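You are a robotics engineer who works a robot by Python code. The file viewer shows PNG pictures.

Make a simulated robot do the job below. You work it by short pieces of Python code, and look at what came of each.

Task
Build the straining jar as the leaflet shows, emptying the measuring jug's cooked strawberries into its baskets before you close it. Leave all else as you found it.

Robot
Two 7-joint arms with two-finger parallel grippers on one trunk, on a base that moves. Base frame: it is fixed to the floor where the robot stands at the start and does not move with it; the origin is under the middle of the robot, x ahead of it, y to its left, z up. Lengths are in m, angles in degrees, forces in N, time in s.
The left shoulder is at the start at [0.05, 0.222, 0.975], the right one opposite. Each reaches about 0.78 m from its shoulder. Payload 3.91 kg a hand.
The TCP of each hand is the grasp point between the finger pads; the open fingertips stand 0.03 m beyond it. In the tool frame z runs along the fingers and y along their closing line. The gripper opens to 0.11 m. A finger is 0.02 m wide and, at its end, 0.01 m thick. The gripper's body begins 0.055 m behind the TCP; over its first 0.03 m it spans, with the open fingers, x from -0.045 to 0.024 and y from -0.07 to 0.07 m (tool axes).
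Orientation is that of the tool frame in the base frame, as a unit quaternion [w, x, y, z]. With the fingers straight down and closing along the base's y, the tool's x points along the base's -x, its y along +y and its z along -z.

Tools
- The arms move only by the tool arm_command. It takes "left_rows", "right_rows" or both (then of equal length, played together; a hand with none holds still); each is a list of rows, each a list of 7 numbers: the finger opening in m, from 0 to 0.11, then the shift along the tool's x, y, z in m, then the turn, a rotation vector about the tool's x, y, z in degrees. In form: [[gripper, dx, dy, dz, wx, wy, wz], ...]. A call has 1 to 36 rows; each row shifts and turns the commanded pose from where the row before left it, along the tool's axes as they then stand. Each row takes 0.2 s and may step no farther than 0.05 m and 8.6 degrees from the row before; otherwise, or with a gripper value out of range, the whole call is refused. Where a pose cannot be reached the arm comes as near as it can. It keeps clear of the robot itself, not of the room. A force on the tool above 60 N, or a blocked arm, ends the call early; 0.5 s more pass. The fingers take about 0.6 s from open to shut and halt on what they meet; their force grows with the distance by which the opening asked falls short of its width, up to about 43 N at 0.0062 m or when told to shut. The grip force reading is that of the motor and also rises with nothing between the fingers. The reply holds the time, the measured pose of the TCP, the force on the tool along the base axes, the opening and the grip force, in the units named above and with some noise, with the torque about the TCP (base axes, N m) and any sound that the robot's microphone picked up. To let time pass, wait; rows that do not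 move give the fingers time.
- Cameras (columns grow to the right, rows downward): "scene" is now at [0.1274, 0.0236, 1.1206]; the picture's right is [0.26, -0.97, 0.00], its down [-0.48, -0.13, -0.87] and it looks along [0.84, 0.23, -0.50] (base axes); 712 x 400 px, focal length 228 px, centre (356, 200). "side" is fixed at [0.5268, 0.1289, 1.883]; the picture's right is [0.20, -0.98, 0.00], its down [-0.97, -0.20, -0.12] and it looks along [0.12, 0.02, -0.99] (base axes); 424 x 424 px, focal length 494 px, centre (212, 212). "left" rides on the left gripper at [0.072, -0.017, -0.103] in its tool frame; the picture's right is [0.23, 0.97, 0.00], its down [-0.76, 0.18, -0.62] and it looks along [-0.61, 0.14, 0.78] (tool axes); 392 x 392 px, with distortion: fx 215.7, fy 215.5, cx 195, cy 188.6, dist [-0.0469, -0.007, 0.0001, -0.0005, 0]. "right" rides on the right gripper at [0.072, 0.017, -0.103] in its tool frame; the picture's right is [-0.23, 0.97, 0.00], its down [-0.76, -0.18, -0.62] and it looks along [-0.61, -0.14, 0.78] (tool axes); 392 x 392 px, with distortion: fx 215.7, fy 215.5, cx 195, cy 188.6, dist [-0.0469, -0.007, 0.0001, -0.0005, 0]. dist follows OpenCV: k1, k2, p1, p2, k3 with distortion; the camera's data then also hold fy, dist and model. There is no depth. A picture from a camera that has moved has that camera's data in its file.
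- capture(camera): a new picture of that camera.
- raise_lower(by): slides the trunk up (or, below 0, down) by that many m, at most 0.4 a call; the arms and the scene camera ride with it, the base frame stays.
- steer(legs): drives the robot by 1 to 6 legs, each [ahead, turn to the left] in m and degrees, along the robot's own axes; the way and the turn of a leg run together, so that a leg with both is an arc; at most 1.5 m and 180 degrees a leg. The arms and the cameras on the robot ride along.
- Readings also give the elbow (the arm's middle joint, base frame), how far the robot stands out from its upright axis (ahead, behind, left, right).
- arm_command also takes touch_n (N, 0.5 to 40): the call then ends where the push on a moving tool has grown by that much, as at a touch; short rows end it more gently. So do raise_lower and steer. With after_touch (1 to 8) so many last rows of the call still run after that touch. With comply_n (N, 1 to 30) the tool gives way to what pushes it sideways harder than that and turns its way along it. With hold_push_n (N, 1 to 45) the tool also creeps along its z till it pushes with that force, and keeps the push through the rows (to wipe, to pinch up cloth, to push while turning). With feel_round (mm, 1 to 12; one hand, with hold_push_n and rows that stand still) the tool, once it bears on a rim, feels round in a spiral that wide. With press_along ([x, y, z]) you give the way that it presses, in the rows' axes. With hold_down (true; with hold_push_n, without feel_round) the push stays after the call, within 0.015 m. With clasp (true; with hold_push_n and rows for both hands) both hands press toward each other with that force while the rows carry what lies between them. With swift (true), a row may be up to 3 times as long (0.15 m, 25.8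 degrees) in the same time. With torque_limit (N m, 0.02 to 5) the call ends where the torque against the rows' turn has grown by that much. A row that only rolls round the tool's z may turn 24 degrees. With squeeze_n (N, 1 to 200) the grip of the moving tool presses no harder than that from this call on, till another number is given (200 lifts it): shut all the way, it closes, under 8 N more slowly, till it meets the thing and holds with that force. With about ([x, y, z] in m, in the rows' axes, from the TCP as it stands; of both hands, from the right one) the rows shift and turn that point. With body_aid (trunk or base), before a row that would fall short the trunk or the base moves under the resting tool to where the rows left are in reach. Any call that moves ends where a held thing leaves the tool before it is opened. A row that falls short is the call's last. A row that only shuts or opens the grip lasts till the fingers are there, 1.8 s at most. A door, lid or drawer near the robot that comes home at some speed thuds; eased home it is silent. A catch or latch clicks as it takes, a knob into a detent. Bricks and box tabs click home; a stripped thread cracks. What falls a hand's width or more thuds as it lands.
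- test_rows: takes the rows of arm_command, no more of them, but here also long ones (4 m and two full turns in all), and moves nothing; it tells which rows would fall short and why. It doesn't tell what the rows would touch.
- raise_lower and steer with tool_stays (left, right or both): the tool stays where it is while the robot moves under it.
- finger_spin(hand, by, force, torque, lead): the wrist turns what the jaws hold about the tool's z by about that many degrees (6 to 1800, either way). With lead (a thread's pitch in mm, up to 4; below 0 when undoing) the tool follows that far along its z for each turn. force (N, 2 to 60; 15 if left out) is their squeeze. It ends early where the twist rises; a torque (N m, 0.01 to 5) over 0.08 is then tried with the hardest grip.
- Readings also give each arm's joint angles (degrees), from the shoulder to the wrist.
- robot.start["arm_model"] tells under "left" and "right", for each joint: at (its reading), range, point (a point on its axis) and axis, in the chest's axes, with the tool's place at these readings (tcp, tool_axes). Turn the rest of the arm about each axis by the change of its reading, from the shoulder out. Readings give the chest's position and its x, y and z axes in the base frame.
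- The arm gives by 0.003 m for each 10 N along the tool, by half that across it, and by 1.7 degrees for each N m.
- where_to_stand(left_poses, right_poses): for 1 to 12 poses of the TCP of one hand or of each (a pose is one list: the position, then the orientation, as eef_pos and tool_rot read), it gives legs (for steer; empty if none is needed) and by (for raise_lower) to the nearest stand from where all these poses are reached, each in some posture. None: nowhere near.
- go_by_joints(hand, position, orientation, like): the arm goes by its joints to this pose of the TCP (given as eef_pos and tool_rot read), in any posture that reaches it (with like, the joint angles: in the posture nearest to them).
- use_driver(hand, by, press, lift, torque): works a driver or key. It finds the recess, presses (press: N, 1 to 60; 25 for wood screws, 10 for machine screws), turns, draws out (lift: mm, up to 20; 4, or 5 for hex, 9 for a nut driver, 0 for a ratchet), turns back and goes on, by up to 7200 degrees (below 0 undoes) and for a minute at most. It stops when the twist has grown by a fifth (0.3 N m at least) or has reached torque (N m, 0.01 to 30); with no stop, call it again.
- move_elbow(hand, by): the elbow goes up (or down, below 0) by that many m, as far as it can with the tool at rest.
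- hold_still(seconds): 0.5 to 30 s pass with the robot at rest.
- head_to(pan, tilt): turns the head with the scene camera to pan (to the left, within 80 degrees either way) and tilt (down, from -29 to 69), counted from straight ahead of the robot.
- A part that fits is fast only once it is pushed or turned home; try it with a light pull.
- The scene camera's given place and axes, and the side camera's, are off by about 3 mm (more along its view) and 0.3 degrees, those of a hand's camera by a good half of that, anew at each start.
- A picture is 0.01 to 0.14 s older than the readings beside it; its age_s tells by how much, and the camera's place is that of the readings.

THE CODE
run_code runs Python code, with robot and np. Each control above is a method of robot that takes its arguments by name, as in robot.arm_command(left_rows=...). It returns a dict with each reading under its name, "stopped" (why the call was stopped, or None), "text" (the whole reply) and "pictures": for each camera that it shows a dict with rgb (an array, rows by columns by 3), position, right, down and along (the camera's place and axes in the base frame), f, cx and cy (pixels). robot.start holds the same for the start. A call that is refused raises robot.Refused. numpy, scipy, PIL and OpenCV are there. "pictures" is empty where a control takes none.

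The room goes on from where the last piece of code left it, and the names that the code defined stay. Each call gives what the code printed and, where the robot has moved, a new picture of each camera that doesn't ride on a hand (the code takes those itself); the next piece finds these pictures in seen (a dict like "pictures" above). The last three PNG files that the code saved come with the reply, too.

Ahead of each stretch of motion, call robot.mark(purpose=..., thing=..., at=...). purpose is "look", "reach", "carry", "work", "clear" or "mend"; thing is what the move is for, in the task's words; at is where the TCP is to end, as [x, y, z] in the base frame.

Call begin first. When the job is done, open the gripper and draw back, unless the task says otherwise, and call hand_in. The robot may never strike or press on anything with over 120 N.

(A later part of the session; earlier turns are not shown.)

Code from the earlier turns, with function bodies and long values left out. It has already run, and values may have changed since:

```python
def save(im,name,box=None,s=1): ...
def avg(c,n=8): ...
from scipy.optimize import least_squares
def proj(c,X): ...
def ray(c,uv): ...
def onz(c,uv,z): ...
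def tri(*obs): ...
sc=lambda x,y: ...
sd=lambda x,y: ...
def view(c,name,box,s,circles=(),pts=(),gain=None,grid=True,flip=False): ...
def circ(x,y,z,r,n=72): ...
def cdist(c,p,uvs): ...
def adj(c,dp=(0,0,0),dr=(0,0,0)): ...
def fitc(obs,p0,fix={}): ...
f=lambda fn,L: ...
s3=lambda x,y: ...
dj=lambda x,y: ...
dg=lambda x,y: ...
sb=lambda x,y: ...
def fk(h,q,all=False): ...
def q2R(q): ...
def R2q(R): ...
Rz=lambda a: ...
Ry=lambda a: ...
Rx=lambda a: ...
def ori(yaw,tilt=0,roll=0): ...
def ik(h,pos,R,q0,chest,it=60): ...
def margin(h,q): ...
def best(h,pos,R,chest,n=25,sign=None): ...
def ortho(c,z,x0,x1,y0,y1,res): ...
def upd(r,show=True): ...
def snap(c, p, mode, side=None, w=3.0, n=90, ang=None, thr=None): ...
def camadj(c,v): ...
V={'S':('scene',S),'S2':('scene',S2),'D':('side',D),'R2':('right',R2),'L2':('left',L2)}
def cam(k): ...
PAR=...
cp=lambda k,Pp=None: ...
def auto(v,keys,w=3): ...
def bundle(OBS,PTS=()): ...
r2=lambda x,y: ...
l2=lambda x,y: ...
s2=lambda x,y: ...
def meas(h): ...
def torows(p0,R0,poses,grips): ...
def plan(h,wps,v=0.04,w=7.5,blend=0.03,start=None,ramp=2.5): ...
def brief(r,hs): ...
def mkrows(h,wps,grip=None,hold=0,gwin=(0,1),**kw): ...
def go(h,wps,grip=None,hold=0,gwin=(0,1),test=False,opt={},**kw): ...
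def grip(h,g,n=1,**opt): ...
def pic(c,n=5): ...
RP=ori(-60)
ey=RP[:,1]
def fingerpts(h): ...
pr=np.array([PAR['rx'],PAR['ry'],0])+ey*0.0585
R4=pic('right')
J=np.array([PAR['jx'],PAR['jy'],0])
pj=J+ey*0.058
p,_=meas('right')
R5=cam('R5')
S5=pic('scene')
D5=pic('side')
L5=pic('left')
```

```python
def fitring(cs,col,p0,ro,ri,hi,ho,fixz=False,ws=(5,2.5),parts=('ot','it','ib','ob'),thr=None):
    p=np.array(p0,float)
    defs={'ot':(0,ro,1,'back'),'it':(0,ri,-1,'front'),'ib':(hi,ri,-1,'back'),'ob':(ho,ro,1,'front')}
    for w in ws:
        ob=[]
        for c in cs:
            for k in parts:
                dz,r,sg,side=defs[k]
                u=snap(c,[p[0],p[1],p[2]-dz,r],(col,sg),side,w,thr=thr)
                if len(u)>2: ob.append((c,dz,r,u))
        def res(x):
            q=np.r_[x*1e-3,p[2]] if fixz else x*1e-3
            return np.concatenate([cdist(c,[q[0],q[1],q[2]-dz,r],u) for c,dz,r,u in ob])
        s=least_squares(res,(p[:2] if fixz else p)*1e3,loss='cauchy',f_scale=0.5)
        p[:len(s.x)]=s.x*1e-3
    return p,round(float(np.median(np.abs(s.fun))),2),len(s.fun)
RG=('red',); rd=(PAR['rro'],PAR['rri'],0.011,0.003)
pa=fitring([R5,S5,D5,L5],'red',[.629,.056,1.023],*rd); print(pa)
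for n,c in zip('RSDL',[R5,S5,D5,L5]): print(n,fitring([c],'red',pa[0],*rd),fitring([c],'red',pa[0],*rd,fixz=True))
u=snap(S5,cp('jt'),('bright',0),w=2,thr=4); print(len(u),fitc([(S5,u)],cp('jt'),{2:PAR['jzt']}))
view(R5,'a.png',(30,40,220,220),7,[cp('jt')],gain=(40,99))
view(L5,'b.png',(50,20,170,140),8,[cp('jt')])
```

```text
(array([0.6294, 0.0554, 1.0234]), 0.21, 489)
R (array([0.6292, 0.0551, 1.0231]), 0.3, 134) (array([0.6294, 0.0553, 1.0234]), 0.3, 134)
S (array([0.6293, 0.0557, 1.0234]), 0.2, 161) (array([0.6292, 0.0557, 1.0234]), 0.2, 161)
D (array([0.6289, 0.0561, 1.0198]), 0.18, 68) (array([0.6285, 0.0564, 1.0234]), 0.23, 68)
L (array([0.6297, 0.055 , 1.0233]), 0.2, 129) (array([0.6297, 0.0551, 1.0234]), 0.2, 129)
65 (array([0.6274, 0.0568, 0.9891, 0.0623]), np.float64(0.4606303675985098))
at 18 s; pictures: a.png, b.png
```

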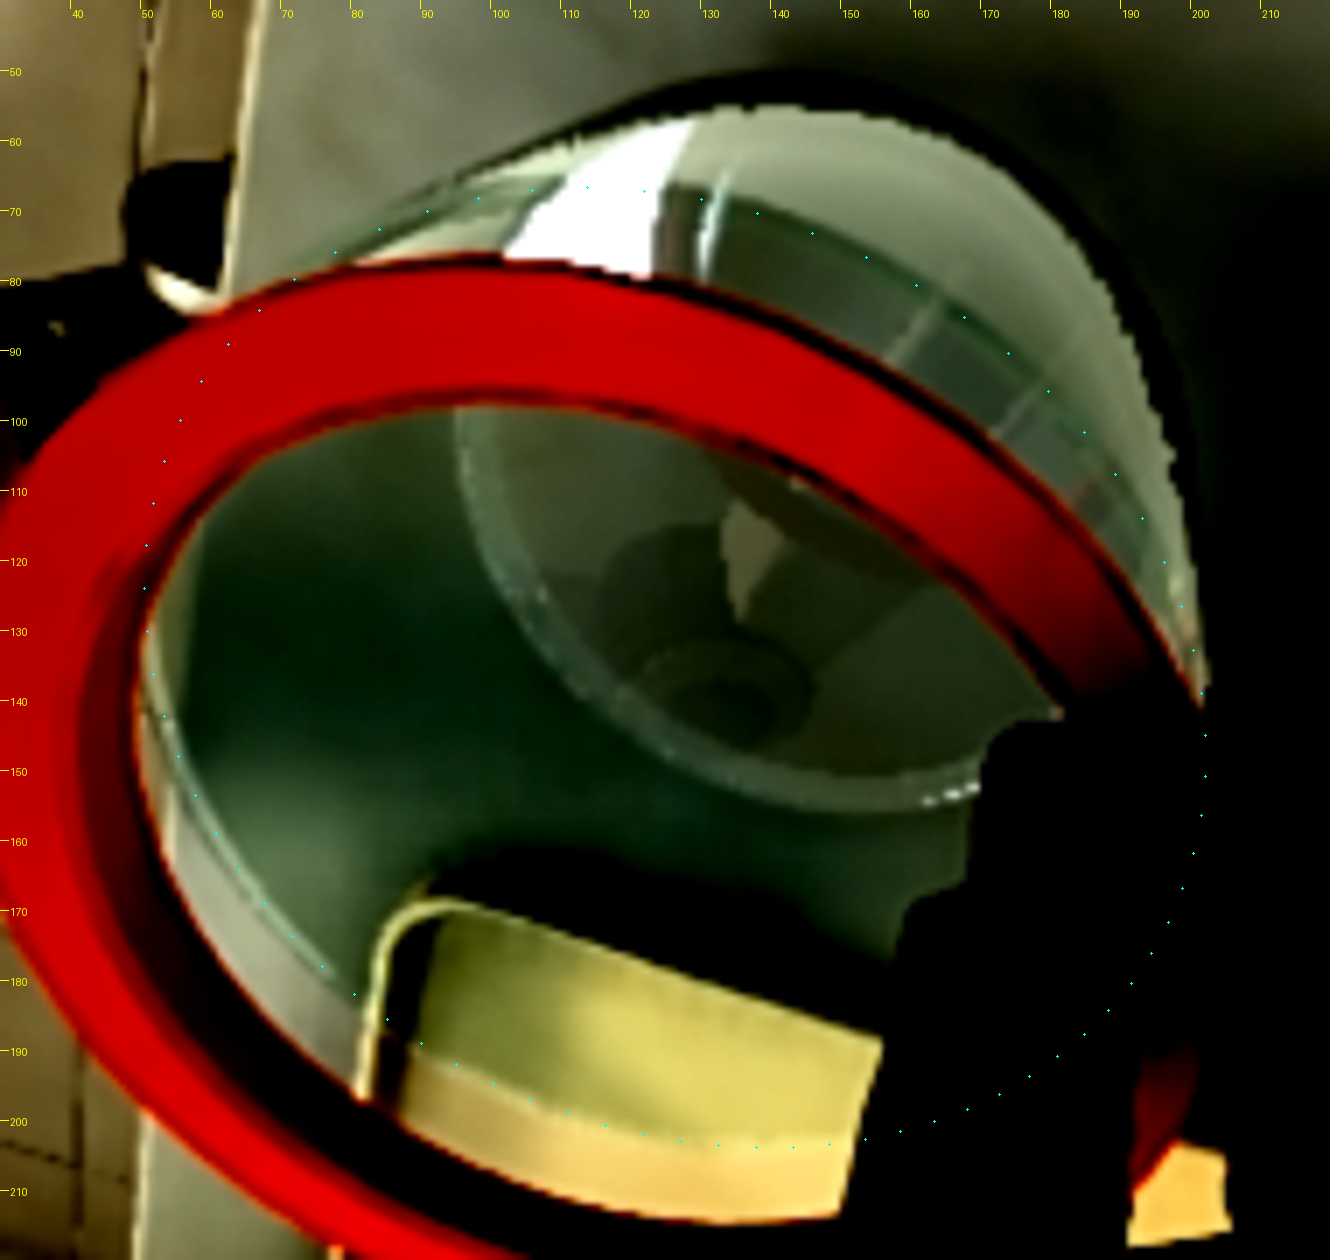

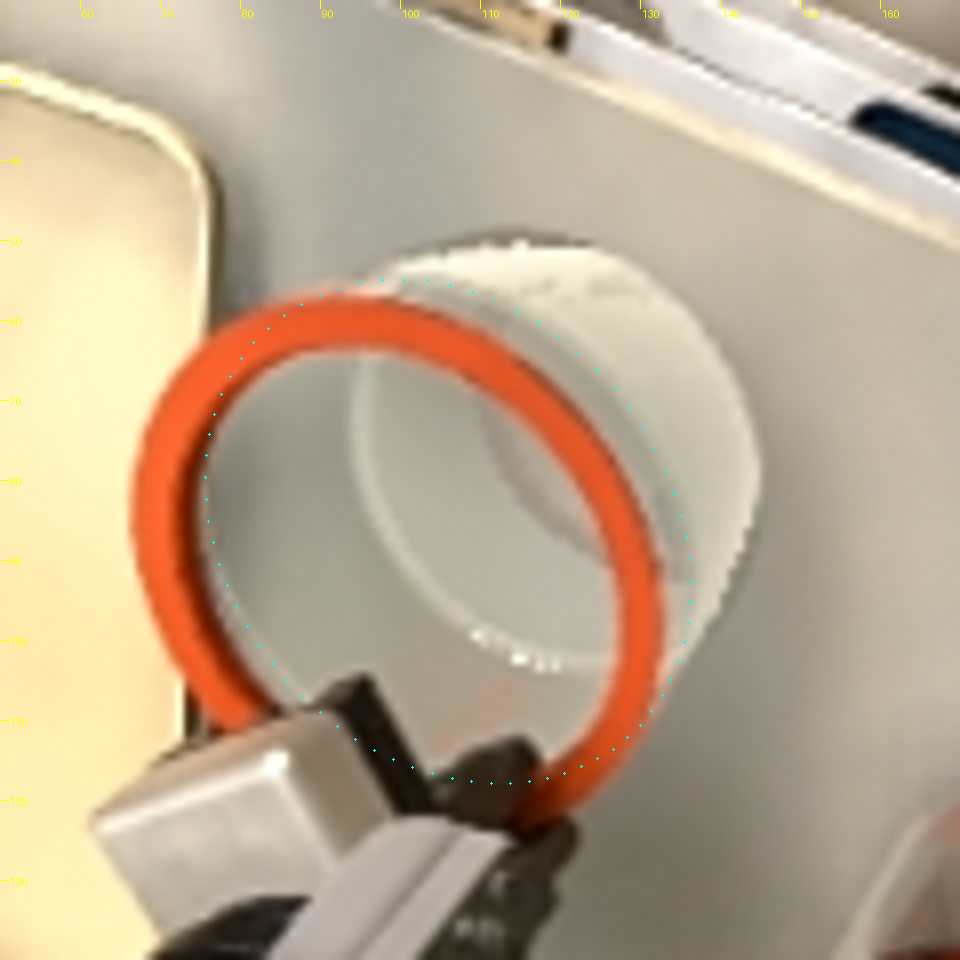

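```python
def rel(h,ds,Rs=None,**kw):
    p,R=meas(h); return go(h,[(p+np.array(d),R) for d in ds],**kw)
rel('right',[(-0.0015,0.0015,-0.012),(-0.0015,0.0015,-0.032)],v=0.005,blend=0.003,hold=2,opt=dict(touch_n=2.5))
R6=pic('right');S6=pic('scene');L6=pic('left');D6=pic('side')
pa=fitring([R6,S6,D6,L6],'red',[.628,.057,0.992],*rd); print(pa)
view(R6,'a.png',(0,30,260,250),5,[cp('jt')])
view(S6,'b.png',(320,220,450,360),7)
```

```text
right t 19.6 pos [0.6775, 0.0881, 1.0231] rot [0.0, 0.502, 0.865, 0.001] F [0.2, 0.7, -0.7] T [0.03, -0.08, -0.04] w 0.0105 g 18.2 q [108.1, -7.0, -109.6, 65.3, -64.1, 78.8, -53.2] elb [0.5488, -0.1652, 1.2596]
 chest [0.2165, -0.0003, 1.1757] ["right joints allow a turn about the tool's z of: [240.0, -120.0]", 'stops so far: 1', "stopped in row 8 (right hand): the force on the tool changed by as much as was asked; the commanded pose now lies on the row's line, as far along as the tool got"]
(array([0.6279, 0.0584, 0.9997]), 0.29, 487)
at 20 s; pictures: scene, side, a.png, b.png
```

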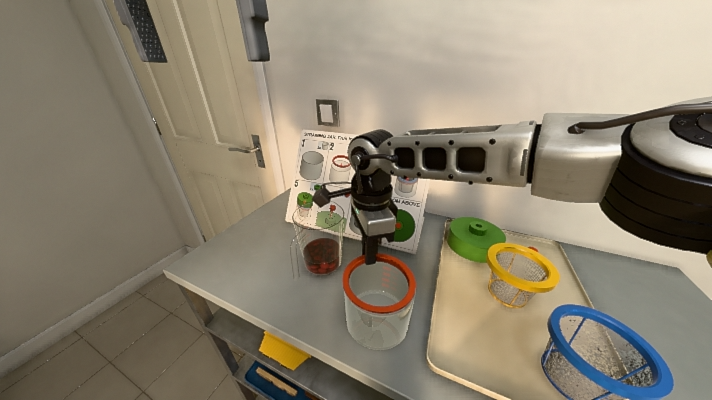

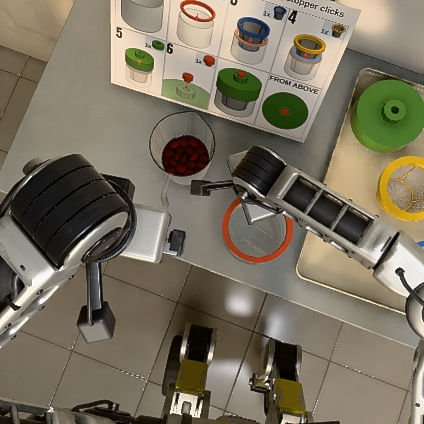

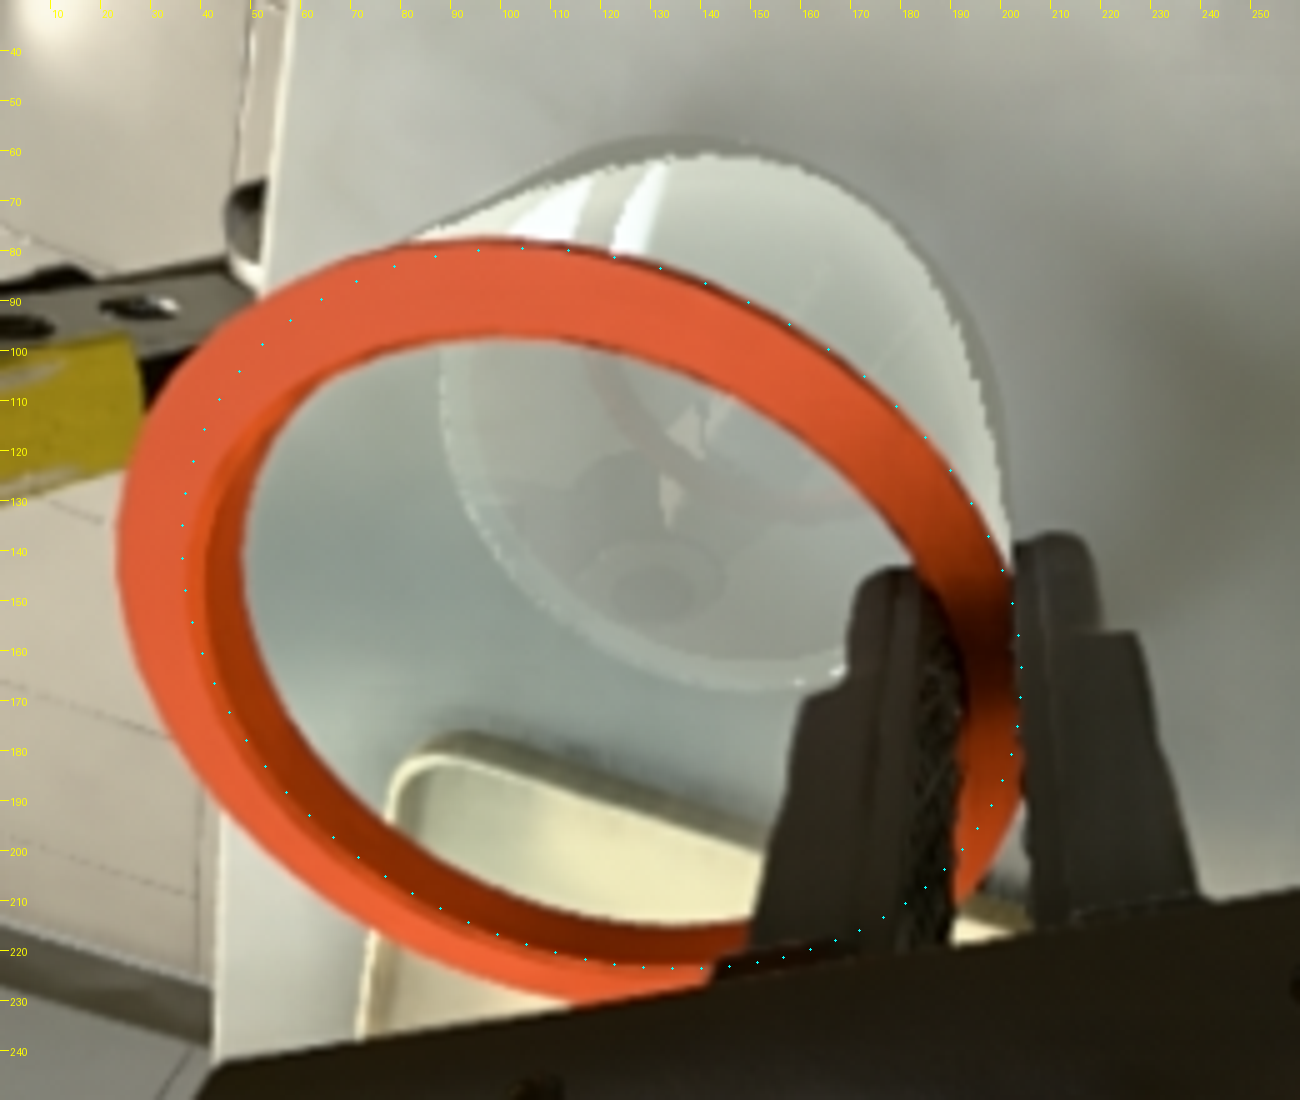

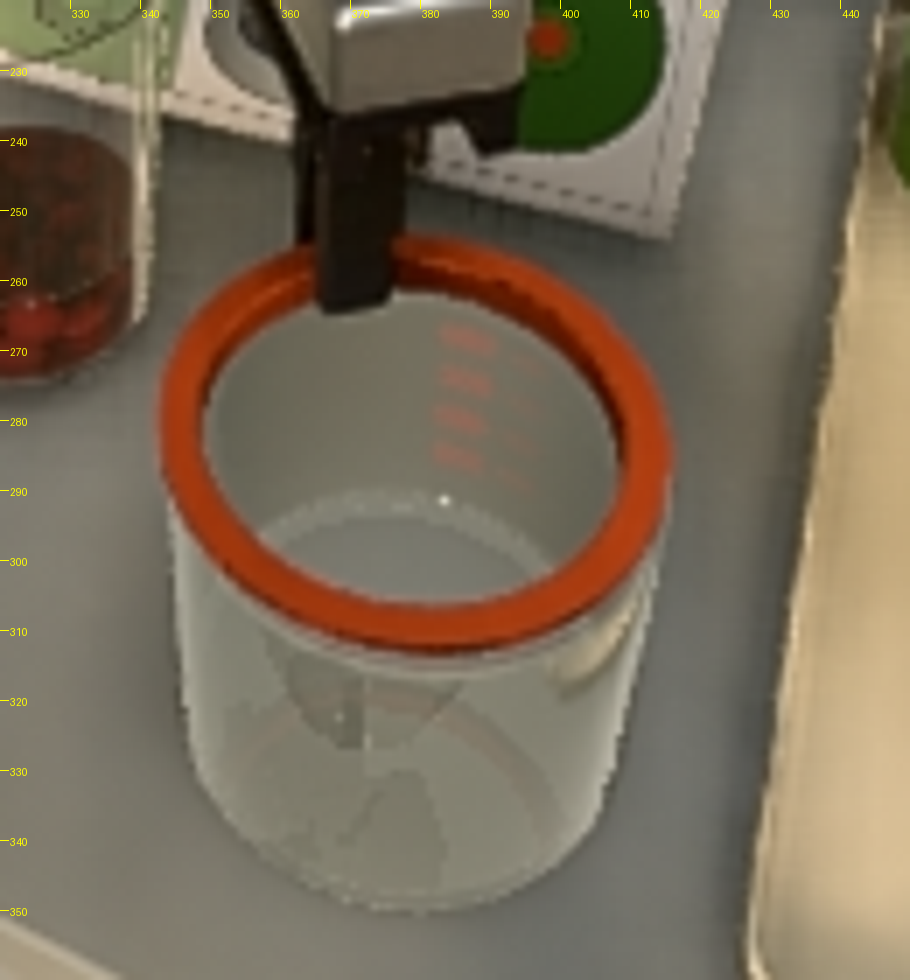

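```python
rel('right',[(0,-0.0014,-0.0002),(0,-0.0014,-0.008)],v=0.0015,blend=0,ramp=1,hold=2,opt=dict(touch_n=4))
R6=pic('right');S6=pic('scene');L6=pic('left');D6=pic('side')
pa=fitring([R6,S6,D6,L6],'red',[.628,.057,0.995],*rd); print(pa)
view(R6,'a.png',(0,30,260,250),5,[cp('jt')])
view(S6,'b.png',(320,220,450,360),7)
```

```text
right t 21.1 pos [0.6788, 0.0861, 1.0223] rot [0.001, 0.502, 0.865, 0.001] F [-1.4, 0.2, -0.6] T [-0.04, 0.01, -0.04] w 0.0105 g 17.7 q [108.1, -6.8, -109.6, 65.6, -64.2, 78.7, -53.1] elb [0.5478, -0.167, 1.2595]
 chest [0.2165, -0.0003, 1.1757] ["right joints allow a turn about the tool's z of: [240.0, -120.0]", 'stops so far: 1', "stopped in row 5 (right hand): the force on the tool changed by as much as was asked; the commanded pose now lies on the row's line, as far along as the tool got"]
(array([0.6289, 0.0572, 0.9968]), 0.39, 487)
at 21 s; pictures: scene, side, a.png, b.png
```

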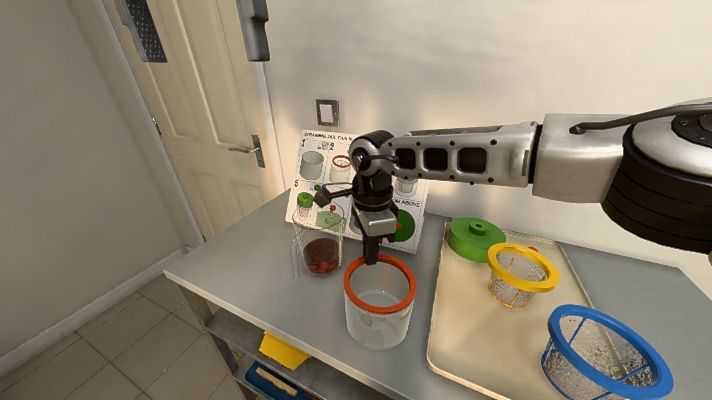

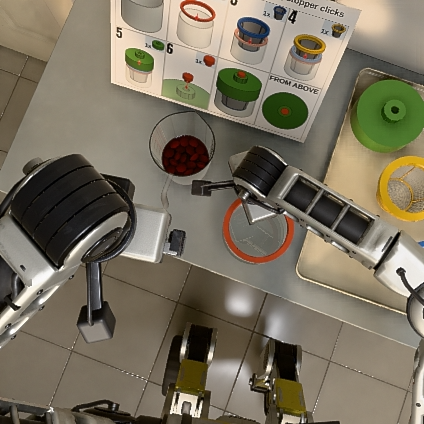

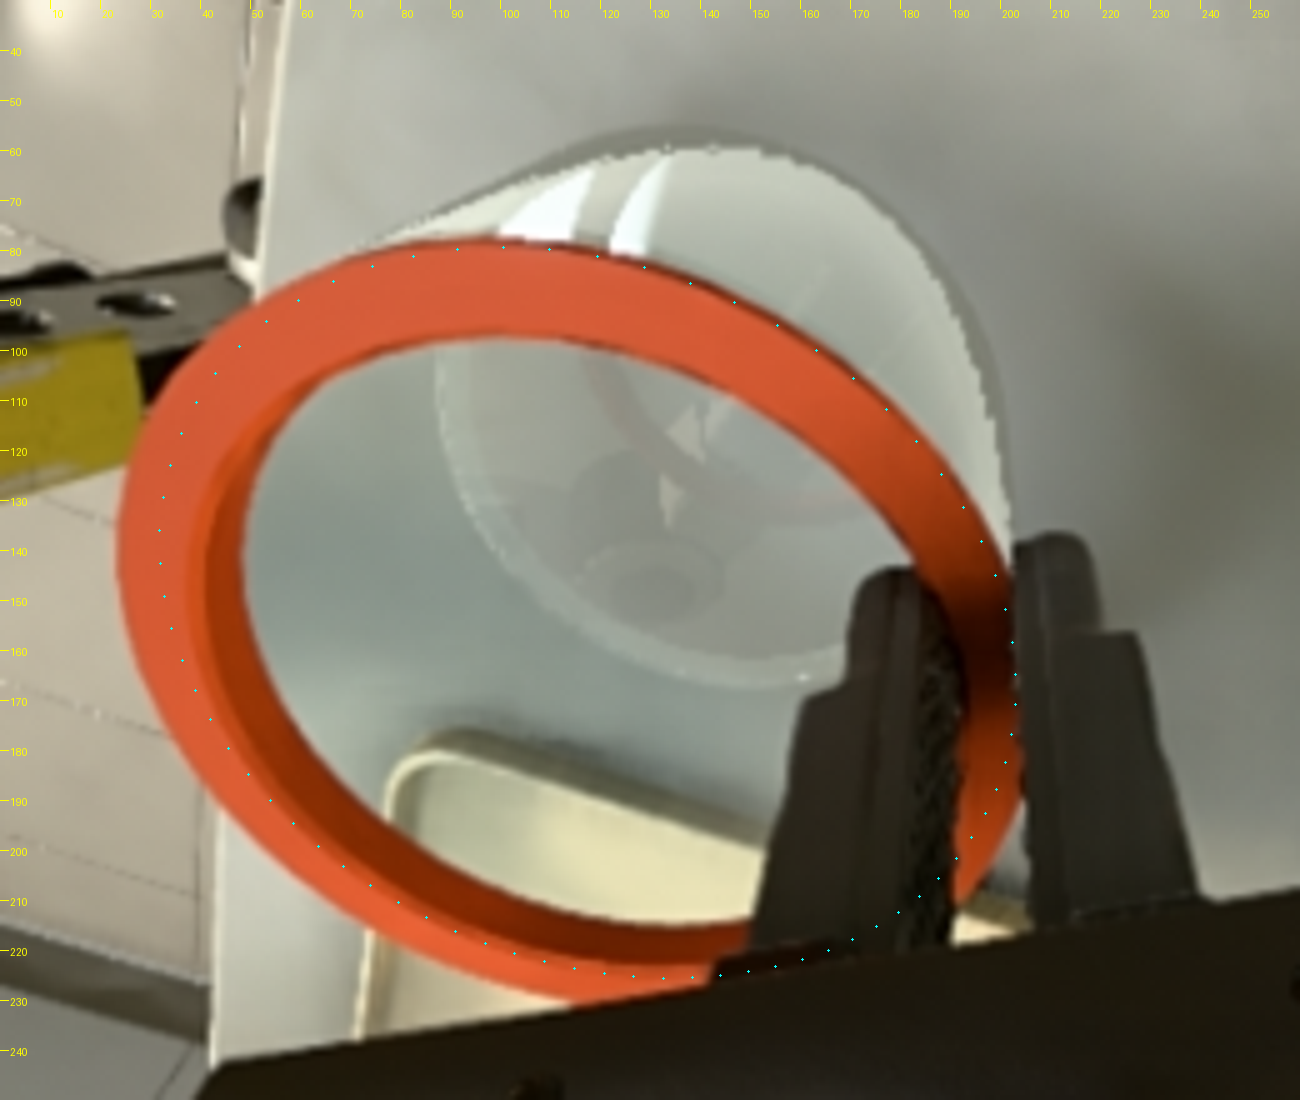

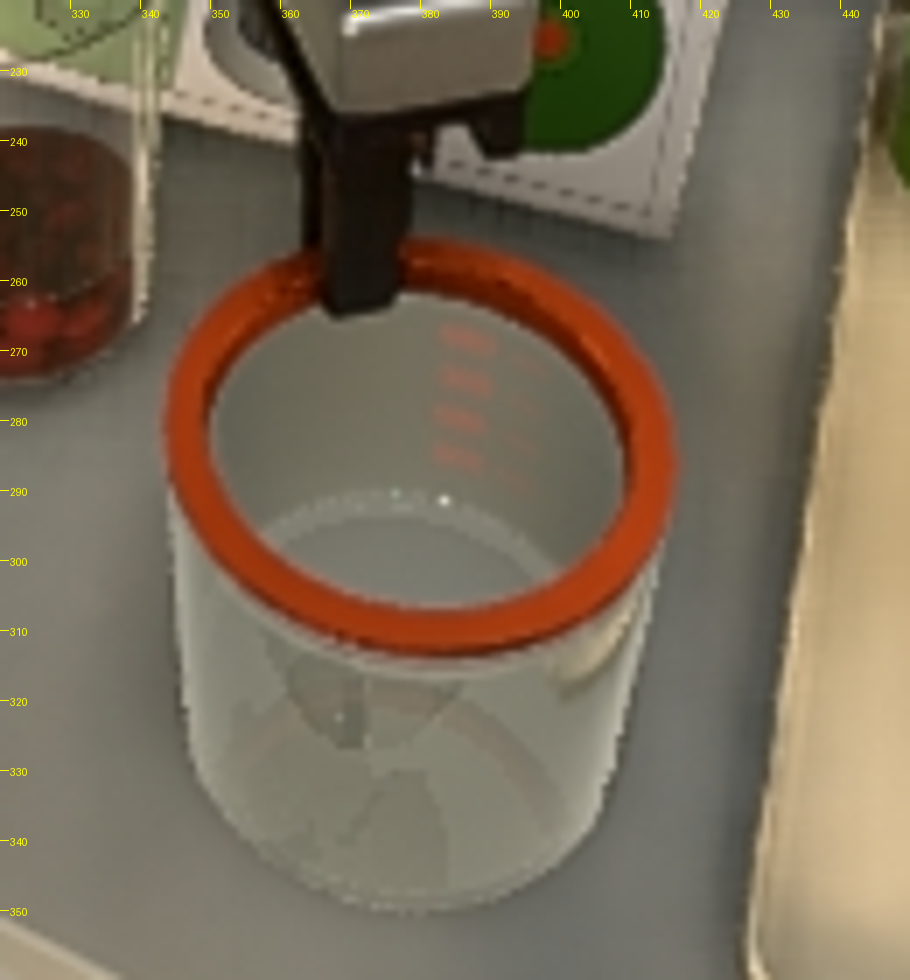

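```python
r=upd(robot.hold_still(seconds=0.5),False); brief(r,['right'])
R6=pic('right');S6=pic('scene',10);L6=pic('left');D6=pic('side')
for n,c in zip('RSDL',[R6,S6,D6,L6]): print(n,fitring([c],'red',[.629,.0565,0.999],*rd),fitring([c],'red',[.629,.0565,0.9988],*rd,fixz=True))
view(S6,'a.png',(335,245,425,325),14,[cp('jt')])
view(L6,'b.png',(60,40,155,125),12,[cp('jt')])
view(D6,'c.png',(215,185,305,275),11,[cp('jt')])
```

```text
right t 21.6 pos [0.6788, 0.0861, 1.0223] rot [0.001, 0.502, 0.865, 0.001] F [-0.2, -0.5, -0.5] T [-0.06, -0.05, -0.02] w 0.0105 g 17.9 q [108.1, -6.8, -109.6, 65.6, -64.2, 78.7, -53.1] elb [0.5478, -0.167, 1.2595]
 chest [0.2165, -0.0003, 1.1757] ['left_mean force: [-0.02, 0.19, 0.18]', 'right_mean force: [-0.8, -0.1, 0.33]', 'stops so far: 1']
R (array([0.6283, 0.0571, 0.9956]), 0.31, 135) (array([0.63  , 0.0583, 0.9988]), 1.22, 131)
S (array([0.6286, 0.0573, 0.9983]), 0.2, 158) (array([0.6281, 0.0572, 0.9988]), 0.2, 158)
D (array([0.6283, 0.0571, 0.9937]), 0.12, 68) (array([0.6278, 0.0576, 0.9988]), 0.21, 69)
L (array([0.6288, 0.0566, 0.998 ]), 0.13, 129) (array([0.6287, 0.0568, 0.9988]), 0.19, 129)
at 22 s; pictures: scene, side, a.png, b.png, c.png
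```

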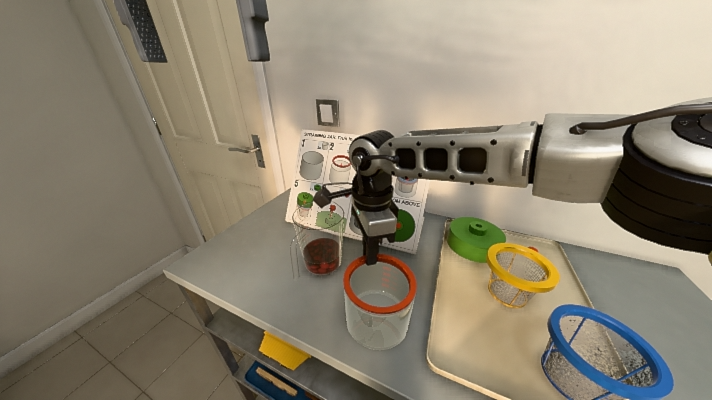

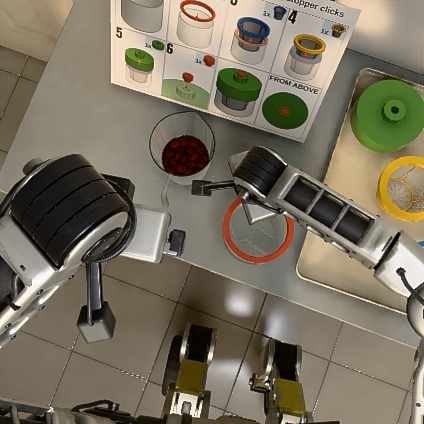

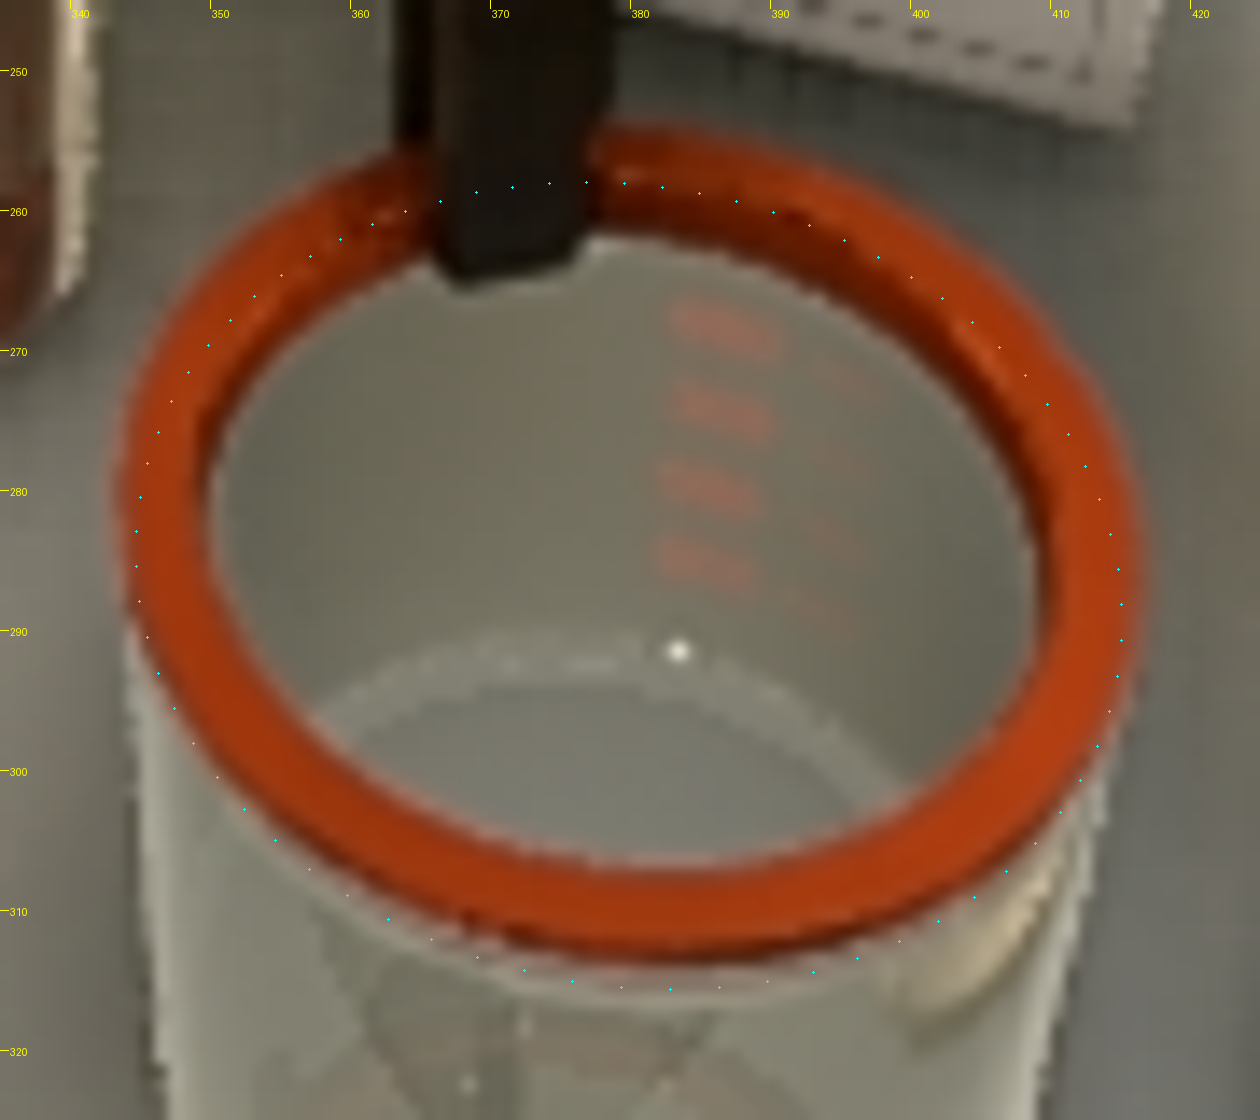

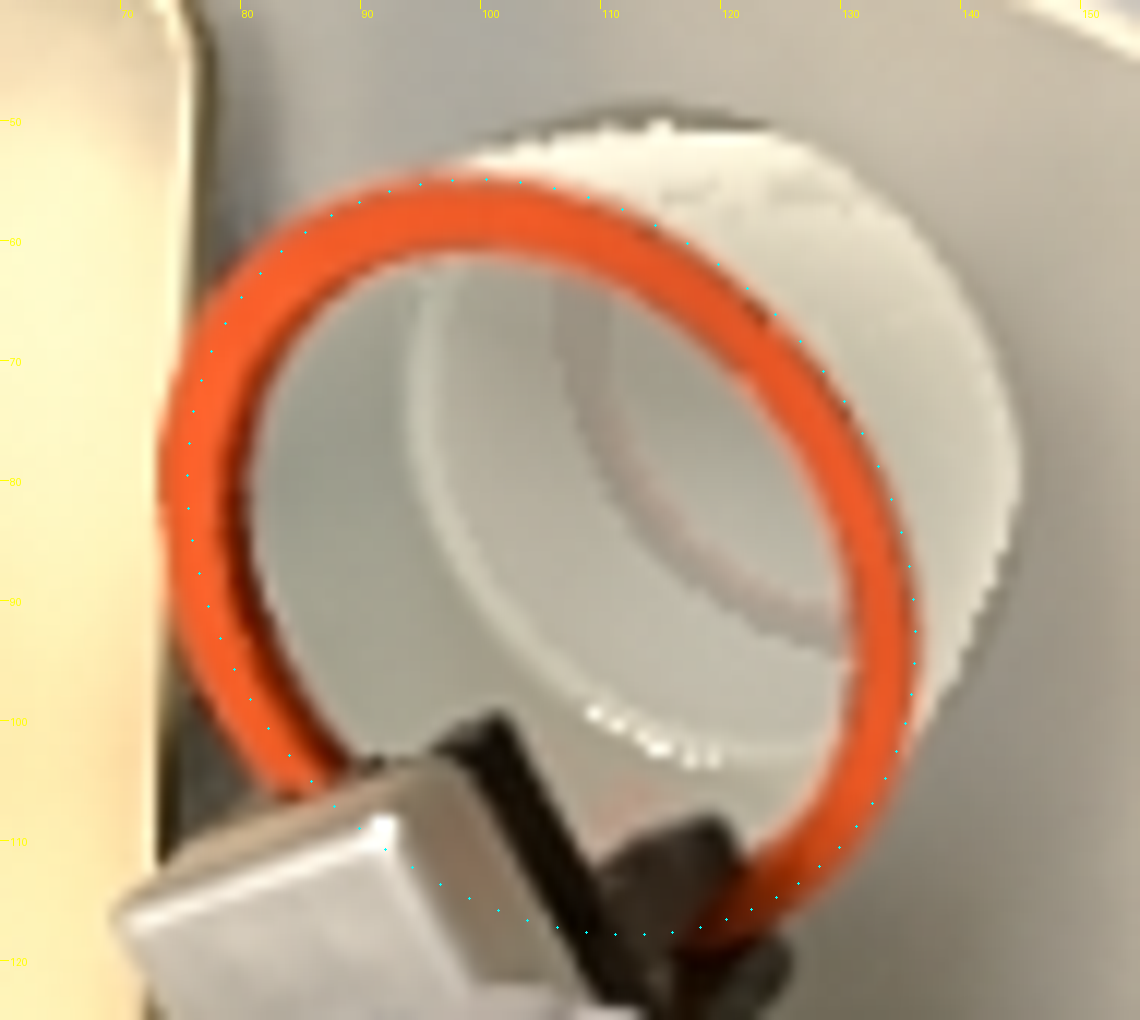

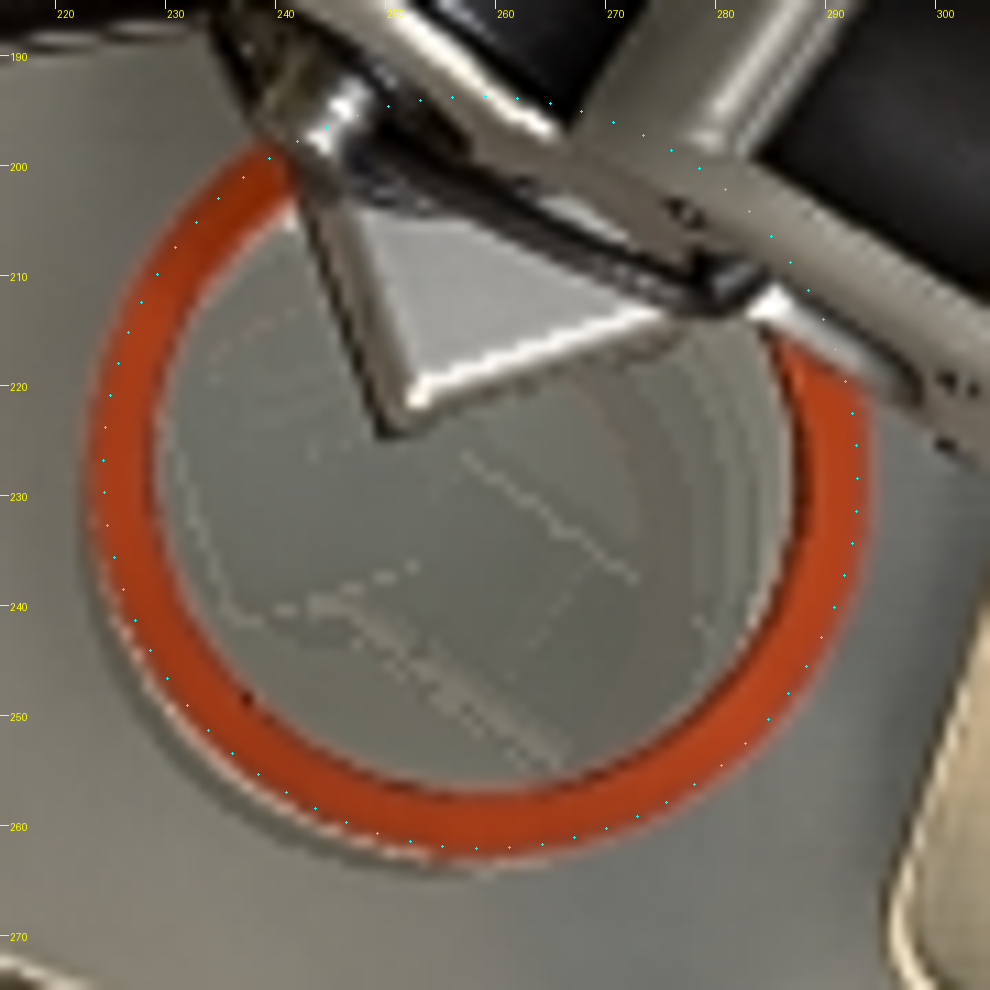

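```python
rel('right',[(-0.0014,-0.0005,0),(-0.0014,-0.0005,-0.006)],v=0.0015,blend=0,ramp=1,hold=2,opt=dict(touch_n=4))
R6=pic('right');S6=pic('scene');L6=pic('left');D6=pic('side')
print(fitring([S6,D6,L6],'red',[.628,.057,0.996],*rd))
view(S6,'a.png',(335,245,425,325),12,[cp('jt')])
```

```text
right t 23.3 pos [0.6761, 0.0842, 1.0211] rot [0.001, 0.502, 0.865, 0.001] F [0.0, -0.1, 0.0] T [0.02, -0.05, -0.01] w 0.0105 g 17.5 q [108.0, -6.6, -109.7, 66.1, -64.4, 78.4, -52.8] elb [0.5502, -0.1706, 1.2592]
 chest [0.2165, -0.0003, 1.1757] ["right joints allow a turn about the tool's z of: [240.0, -120.0]", 'stops so far: 1', "stopped in row 6 (right hand): the force on the tool changed by as much as was asked; the commanded pose now lies on the row's line, as far along as the tool got"]
(array([0.6272, 0.0567, 0.9971]), 0.2, 353)
at 23 s; pictures: scene, side, a.png
```

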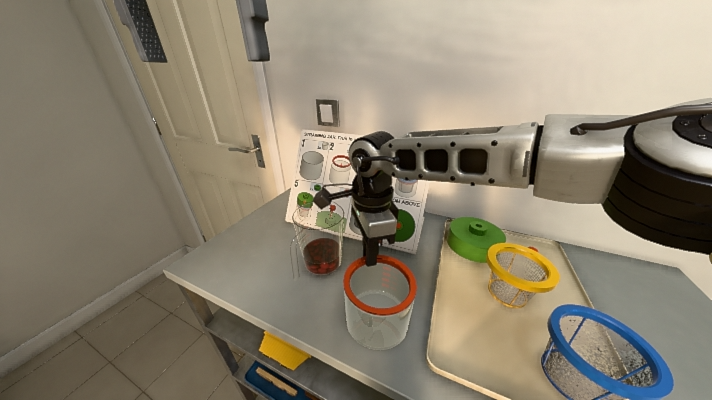

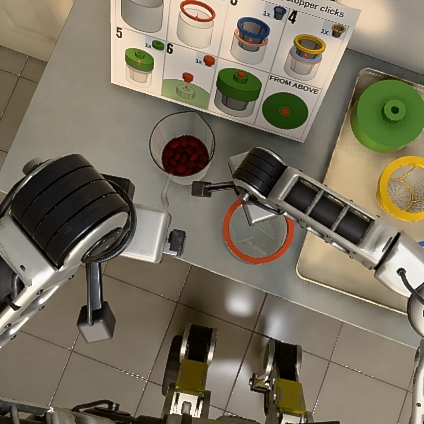

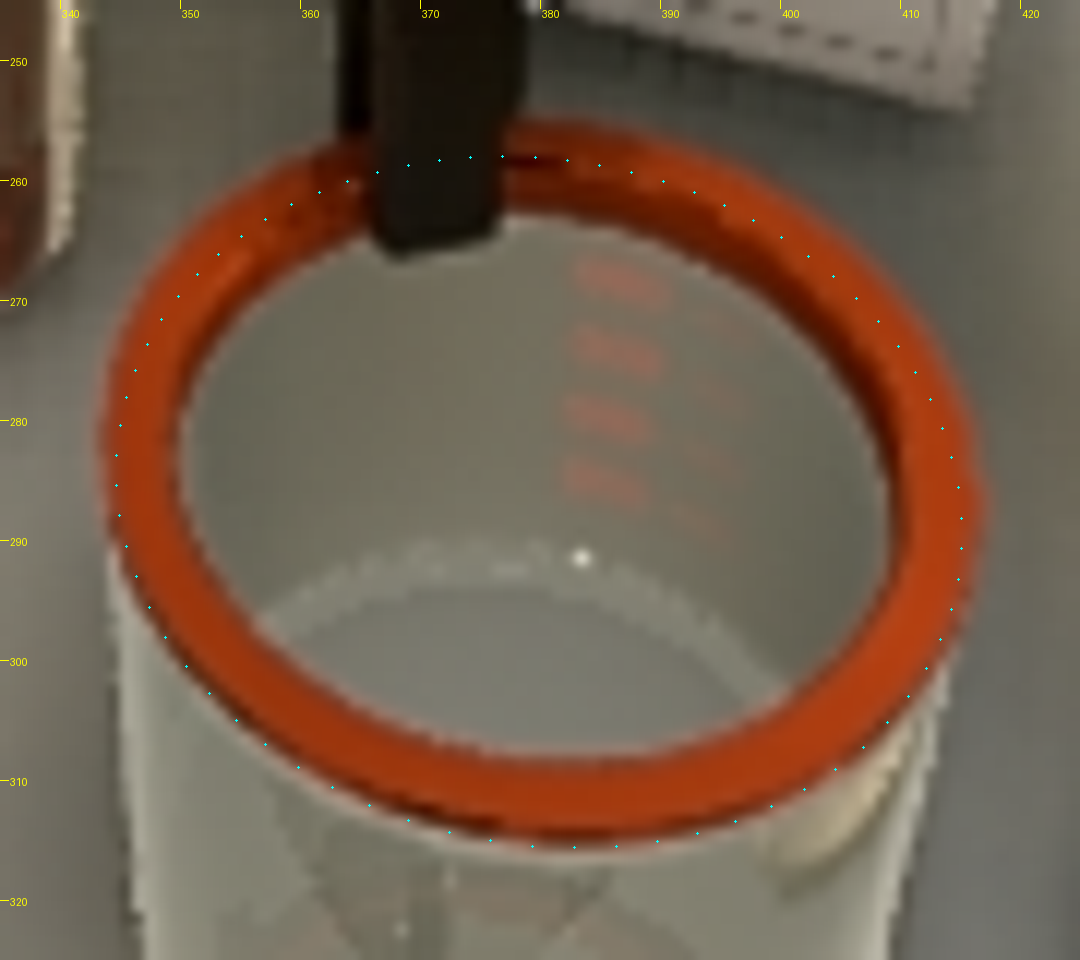

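```python
robot.mark(purpose='clear',thing='red sealing ring',at=[0.676,0.084,1.07])
grip('right',0.024)
R6=pic('right');S6=pic('scene');L6=pic('left');D6=pic('side')
pa=fitring([S6,D6,L6],'red',[.628,.057,0.993],*rd);print(pa)
q=pa[0]
view(S6,'a.png',(335,245,425,325),12,[[*q,PAR['rro']],[*q,PAR['rri']]])
view(R6,'b.png',(0,30,260,250),4)
```

```text
right t 23.8 pos [0.6761, 0.0842, 1.021] rot [0.001, 0.502, 0.865, 0.001] F [-0.4, 0.9, -0.9] T [0.02, -0.01, -0.01] w 0.0241 g 0.1 q [108.0, -6.6, -109.7, 66.2, -64.4, 78.4, -52.8] elb [0.5502, -0.1706, 1.2592]
 chest [0.2166, -0.0003, 1.1757] ['left_mean force: [-0.11, 0.26, -0.07]', 'right_mean force: [0.09, 0.03, 0.37]', "right joints allow a turn about the tool's z of: [240.0, -120.0]", 'stops so far: 1']
(array([0.6273, 0.0567, 0.9926]), 0.21, 365)
at 24 s; pictures: scene, side, a.png, b.png
```

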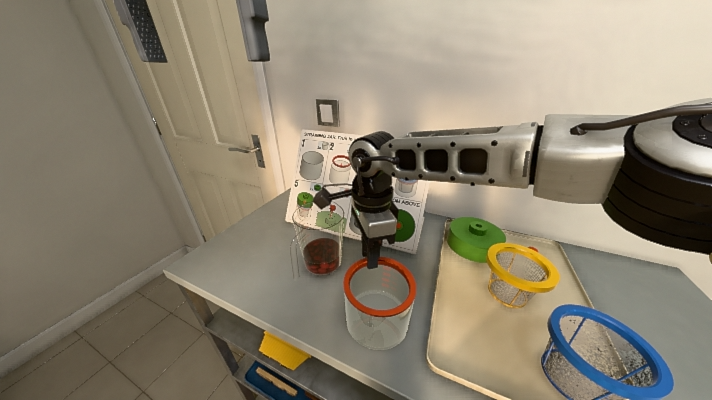

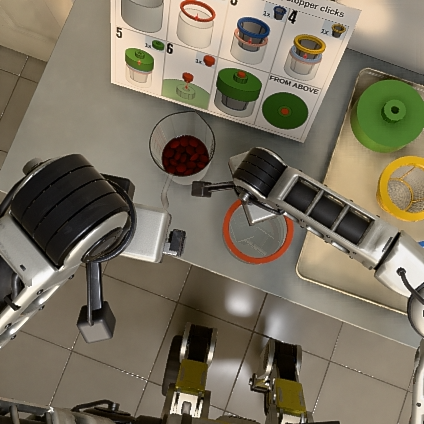

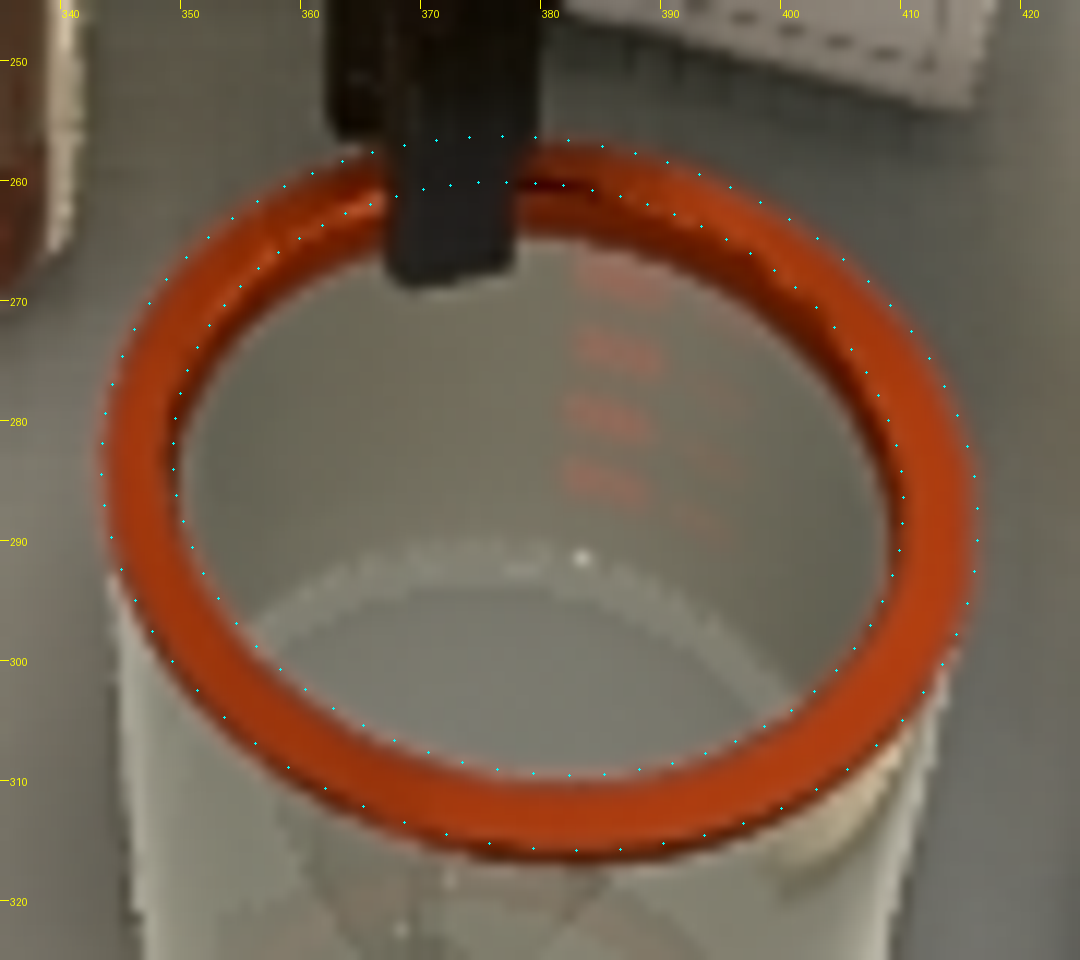

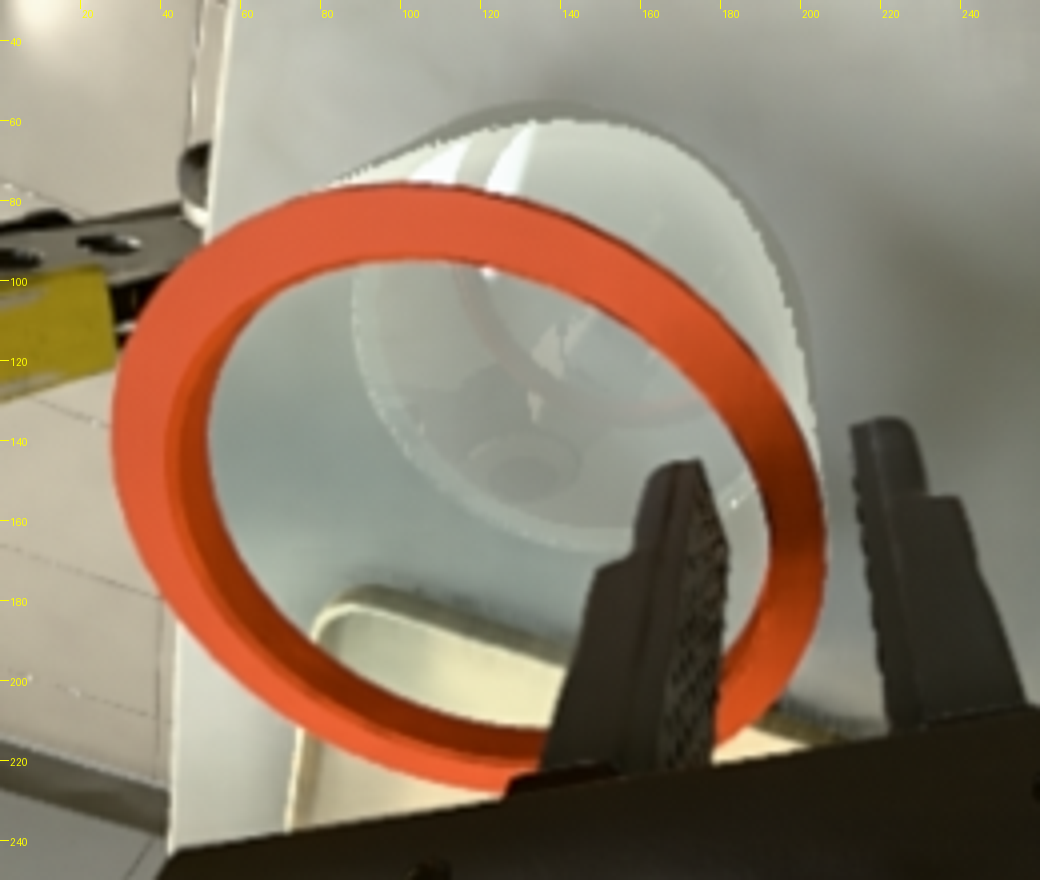

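```python
pb=np.array([PAR['bx'],PAR['by'],0])+ey*0.055
robot.mark(purpose='reach',thing='blue basket',at=[float(pb[0]),float(pb[1]),1.0105])
p,_=meas('right')
go('right',[([p[0],p[1],1.065],RP),([pb[0],pb[1],1.06],RP),([pb[0],pb[1],1.0105],RP)],grip=0.038,gwin=(0.15,0.6),blend=0.025)
R7=pic('right');S7=pic('scene')
bd=(PAR['bro'],PAR['bri'],0.012,0.012)
pa=fitring([R7],'blue',cp('bot')[:3],*bd);print(pa,cp('bot'))
view(R7,'a.png',(0,30,260,250),4.5,[cp('bot'),cp('bit')],fingerpts('right'))
```

```text
right t 26.8 pos [0.6584, -0.2394, 1.009] rot [-0.005, 0.498, 0.867, -0.001] F [-0.1, 0.1, -0.3] T [0.0, 0.0, 0.01] w 0.038 g 0.1 q [115.6, 49.8, -119.1, 103.9, -75.6, 77.9, -71.9] elb [0.4573, -0.4399, 1.258]
 chest [0.2166, -0.0003, 1.1761] ["right joints allow a turn about the tool's z of: [250.0, -100.0]", 'stops so far: 1']
(array([ 0.6088, -0.2646,  0.9899]), 0.43, 139) [np.float64(0.6076752062593421), np.float64(-0.2657711930930568), np.float64(0.9892970523921233), np.float64(0.060474161701724025)]
at 27 s; pictures: scene, side, a.png
```

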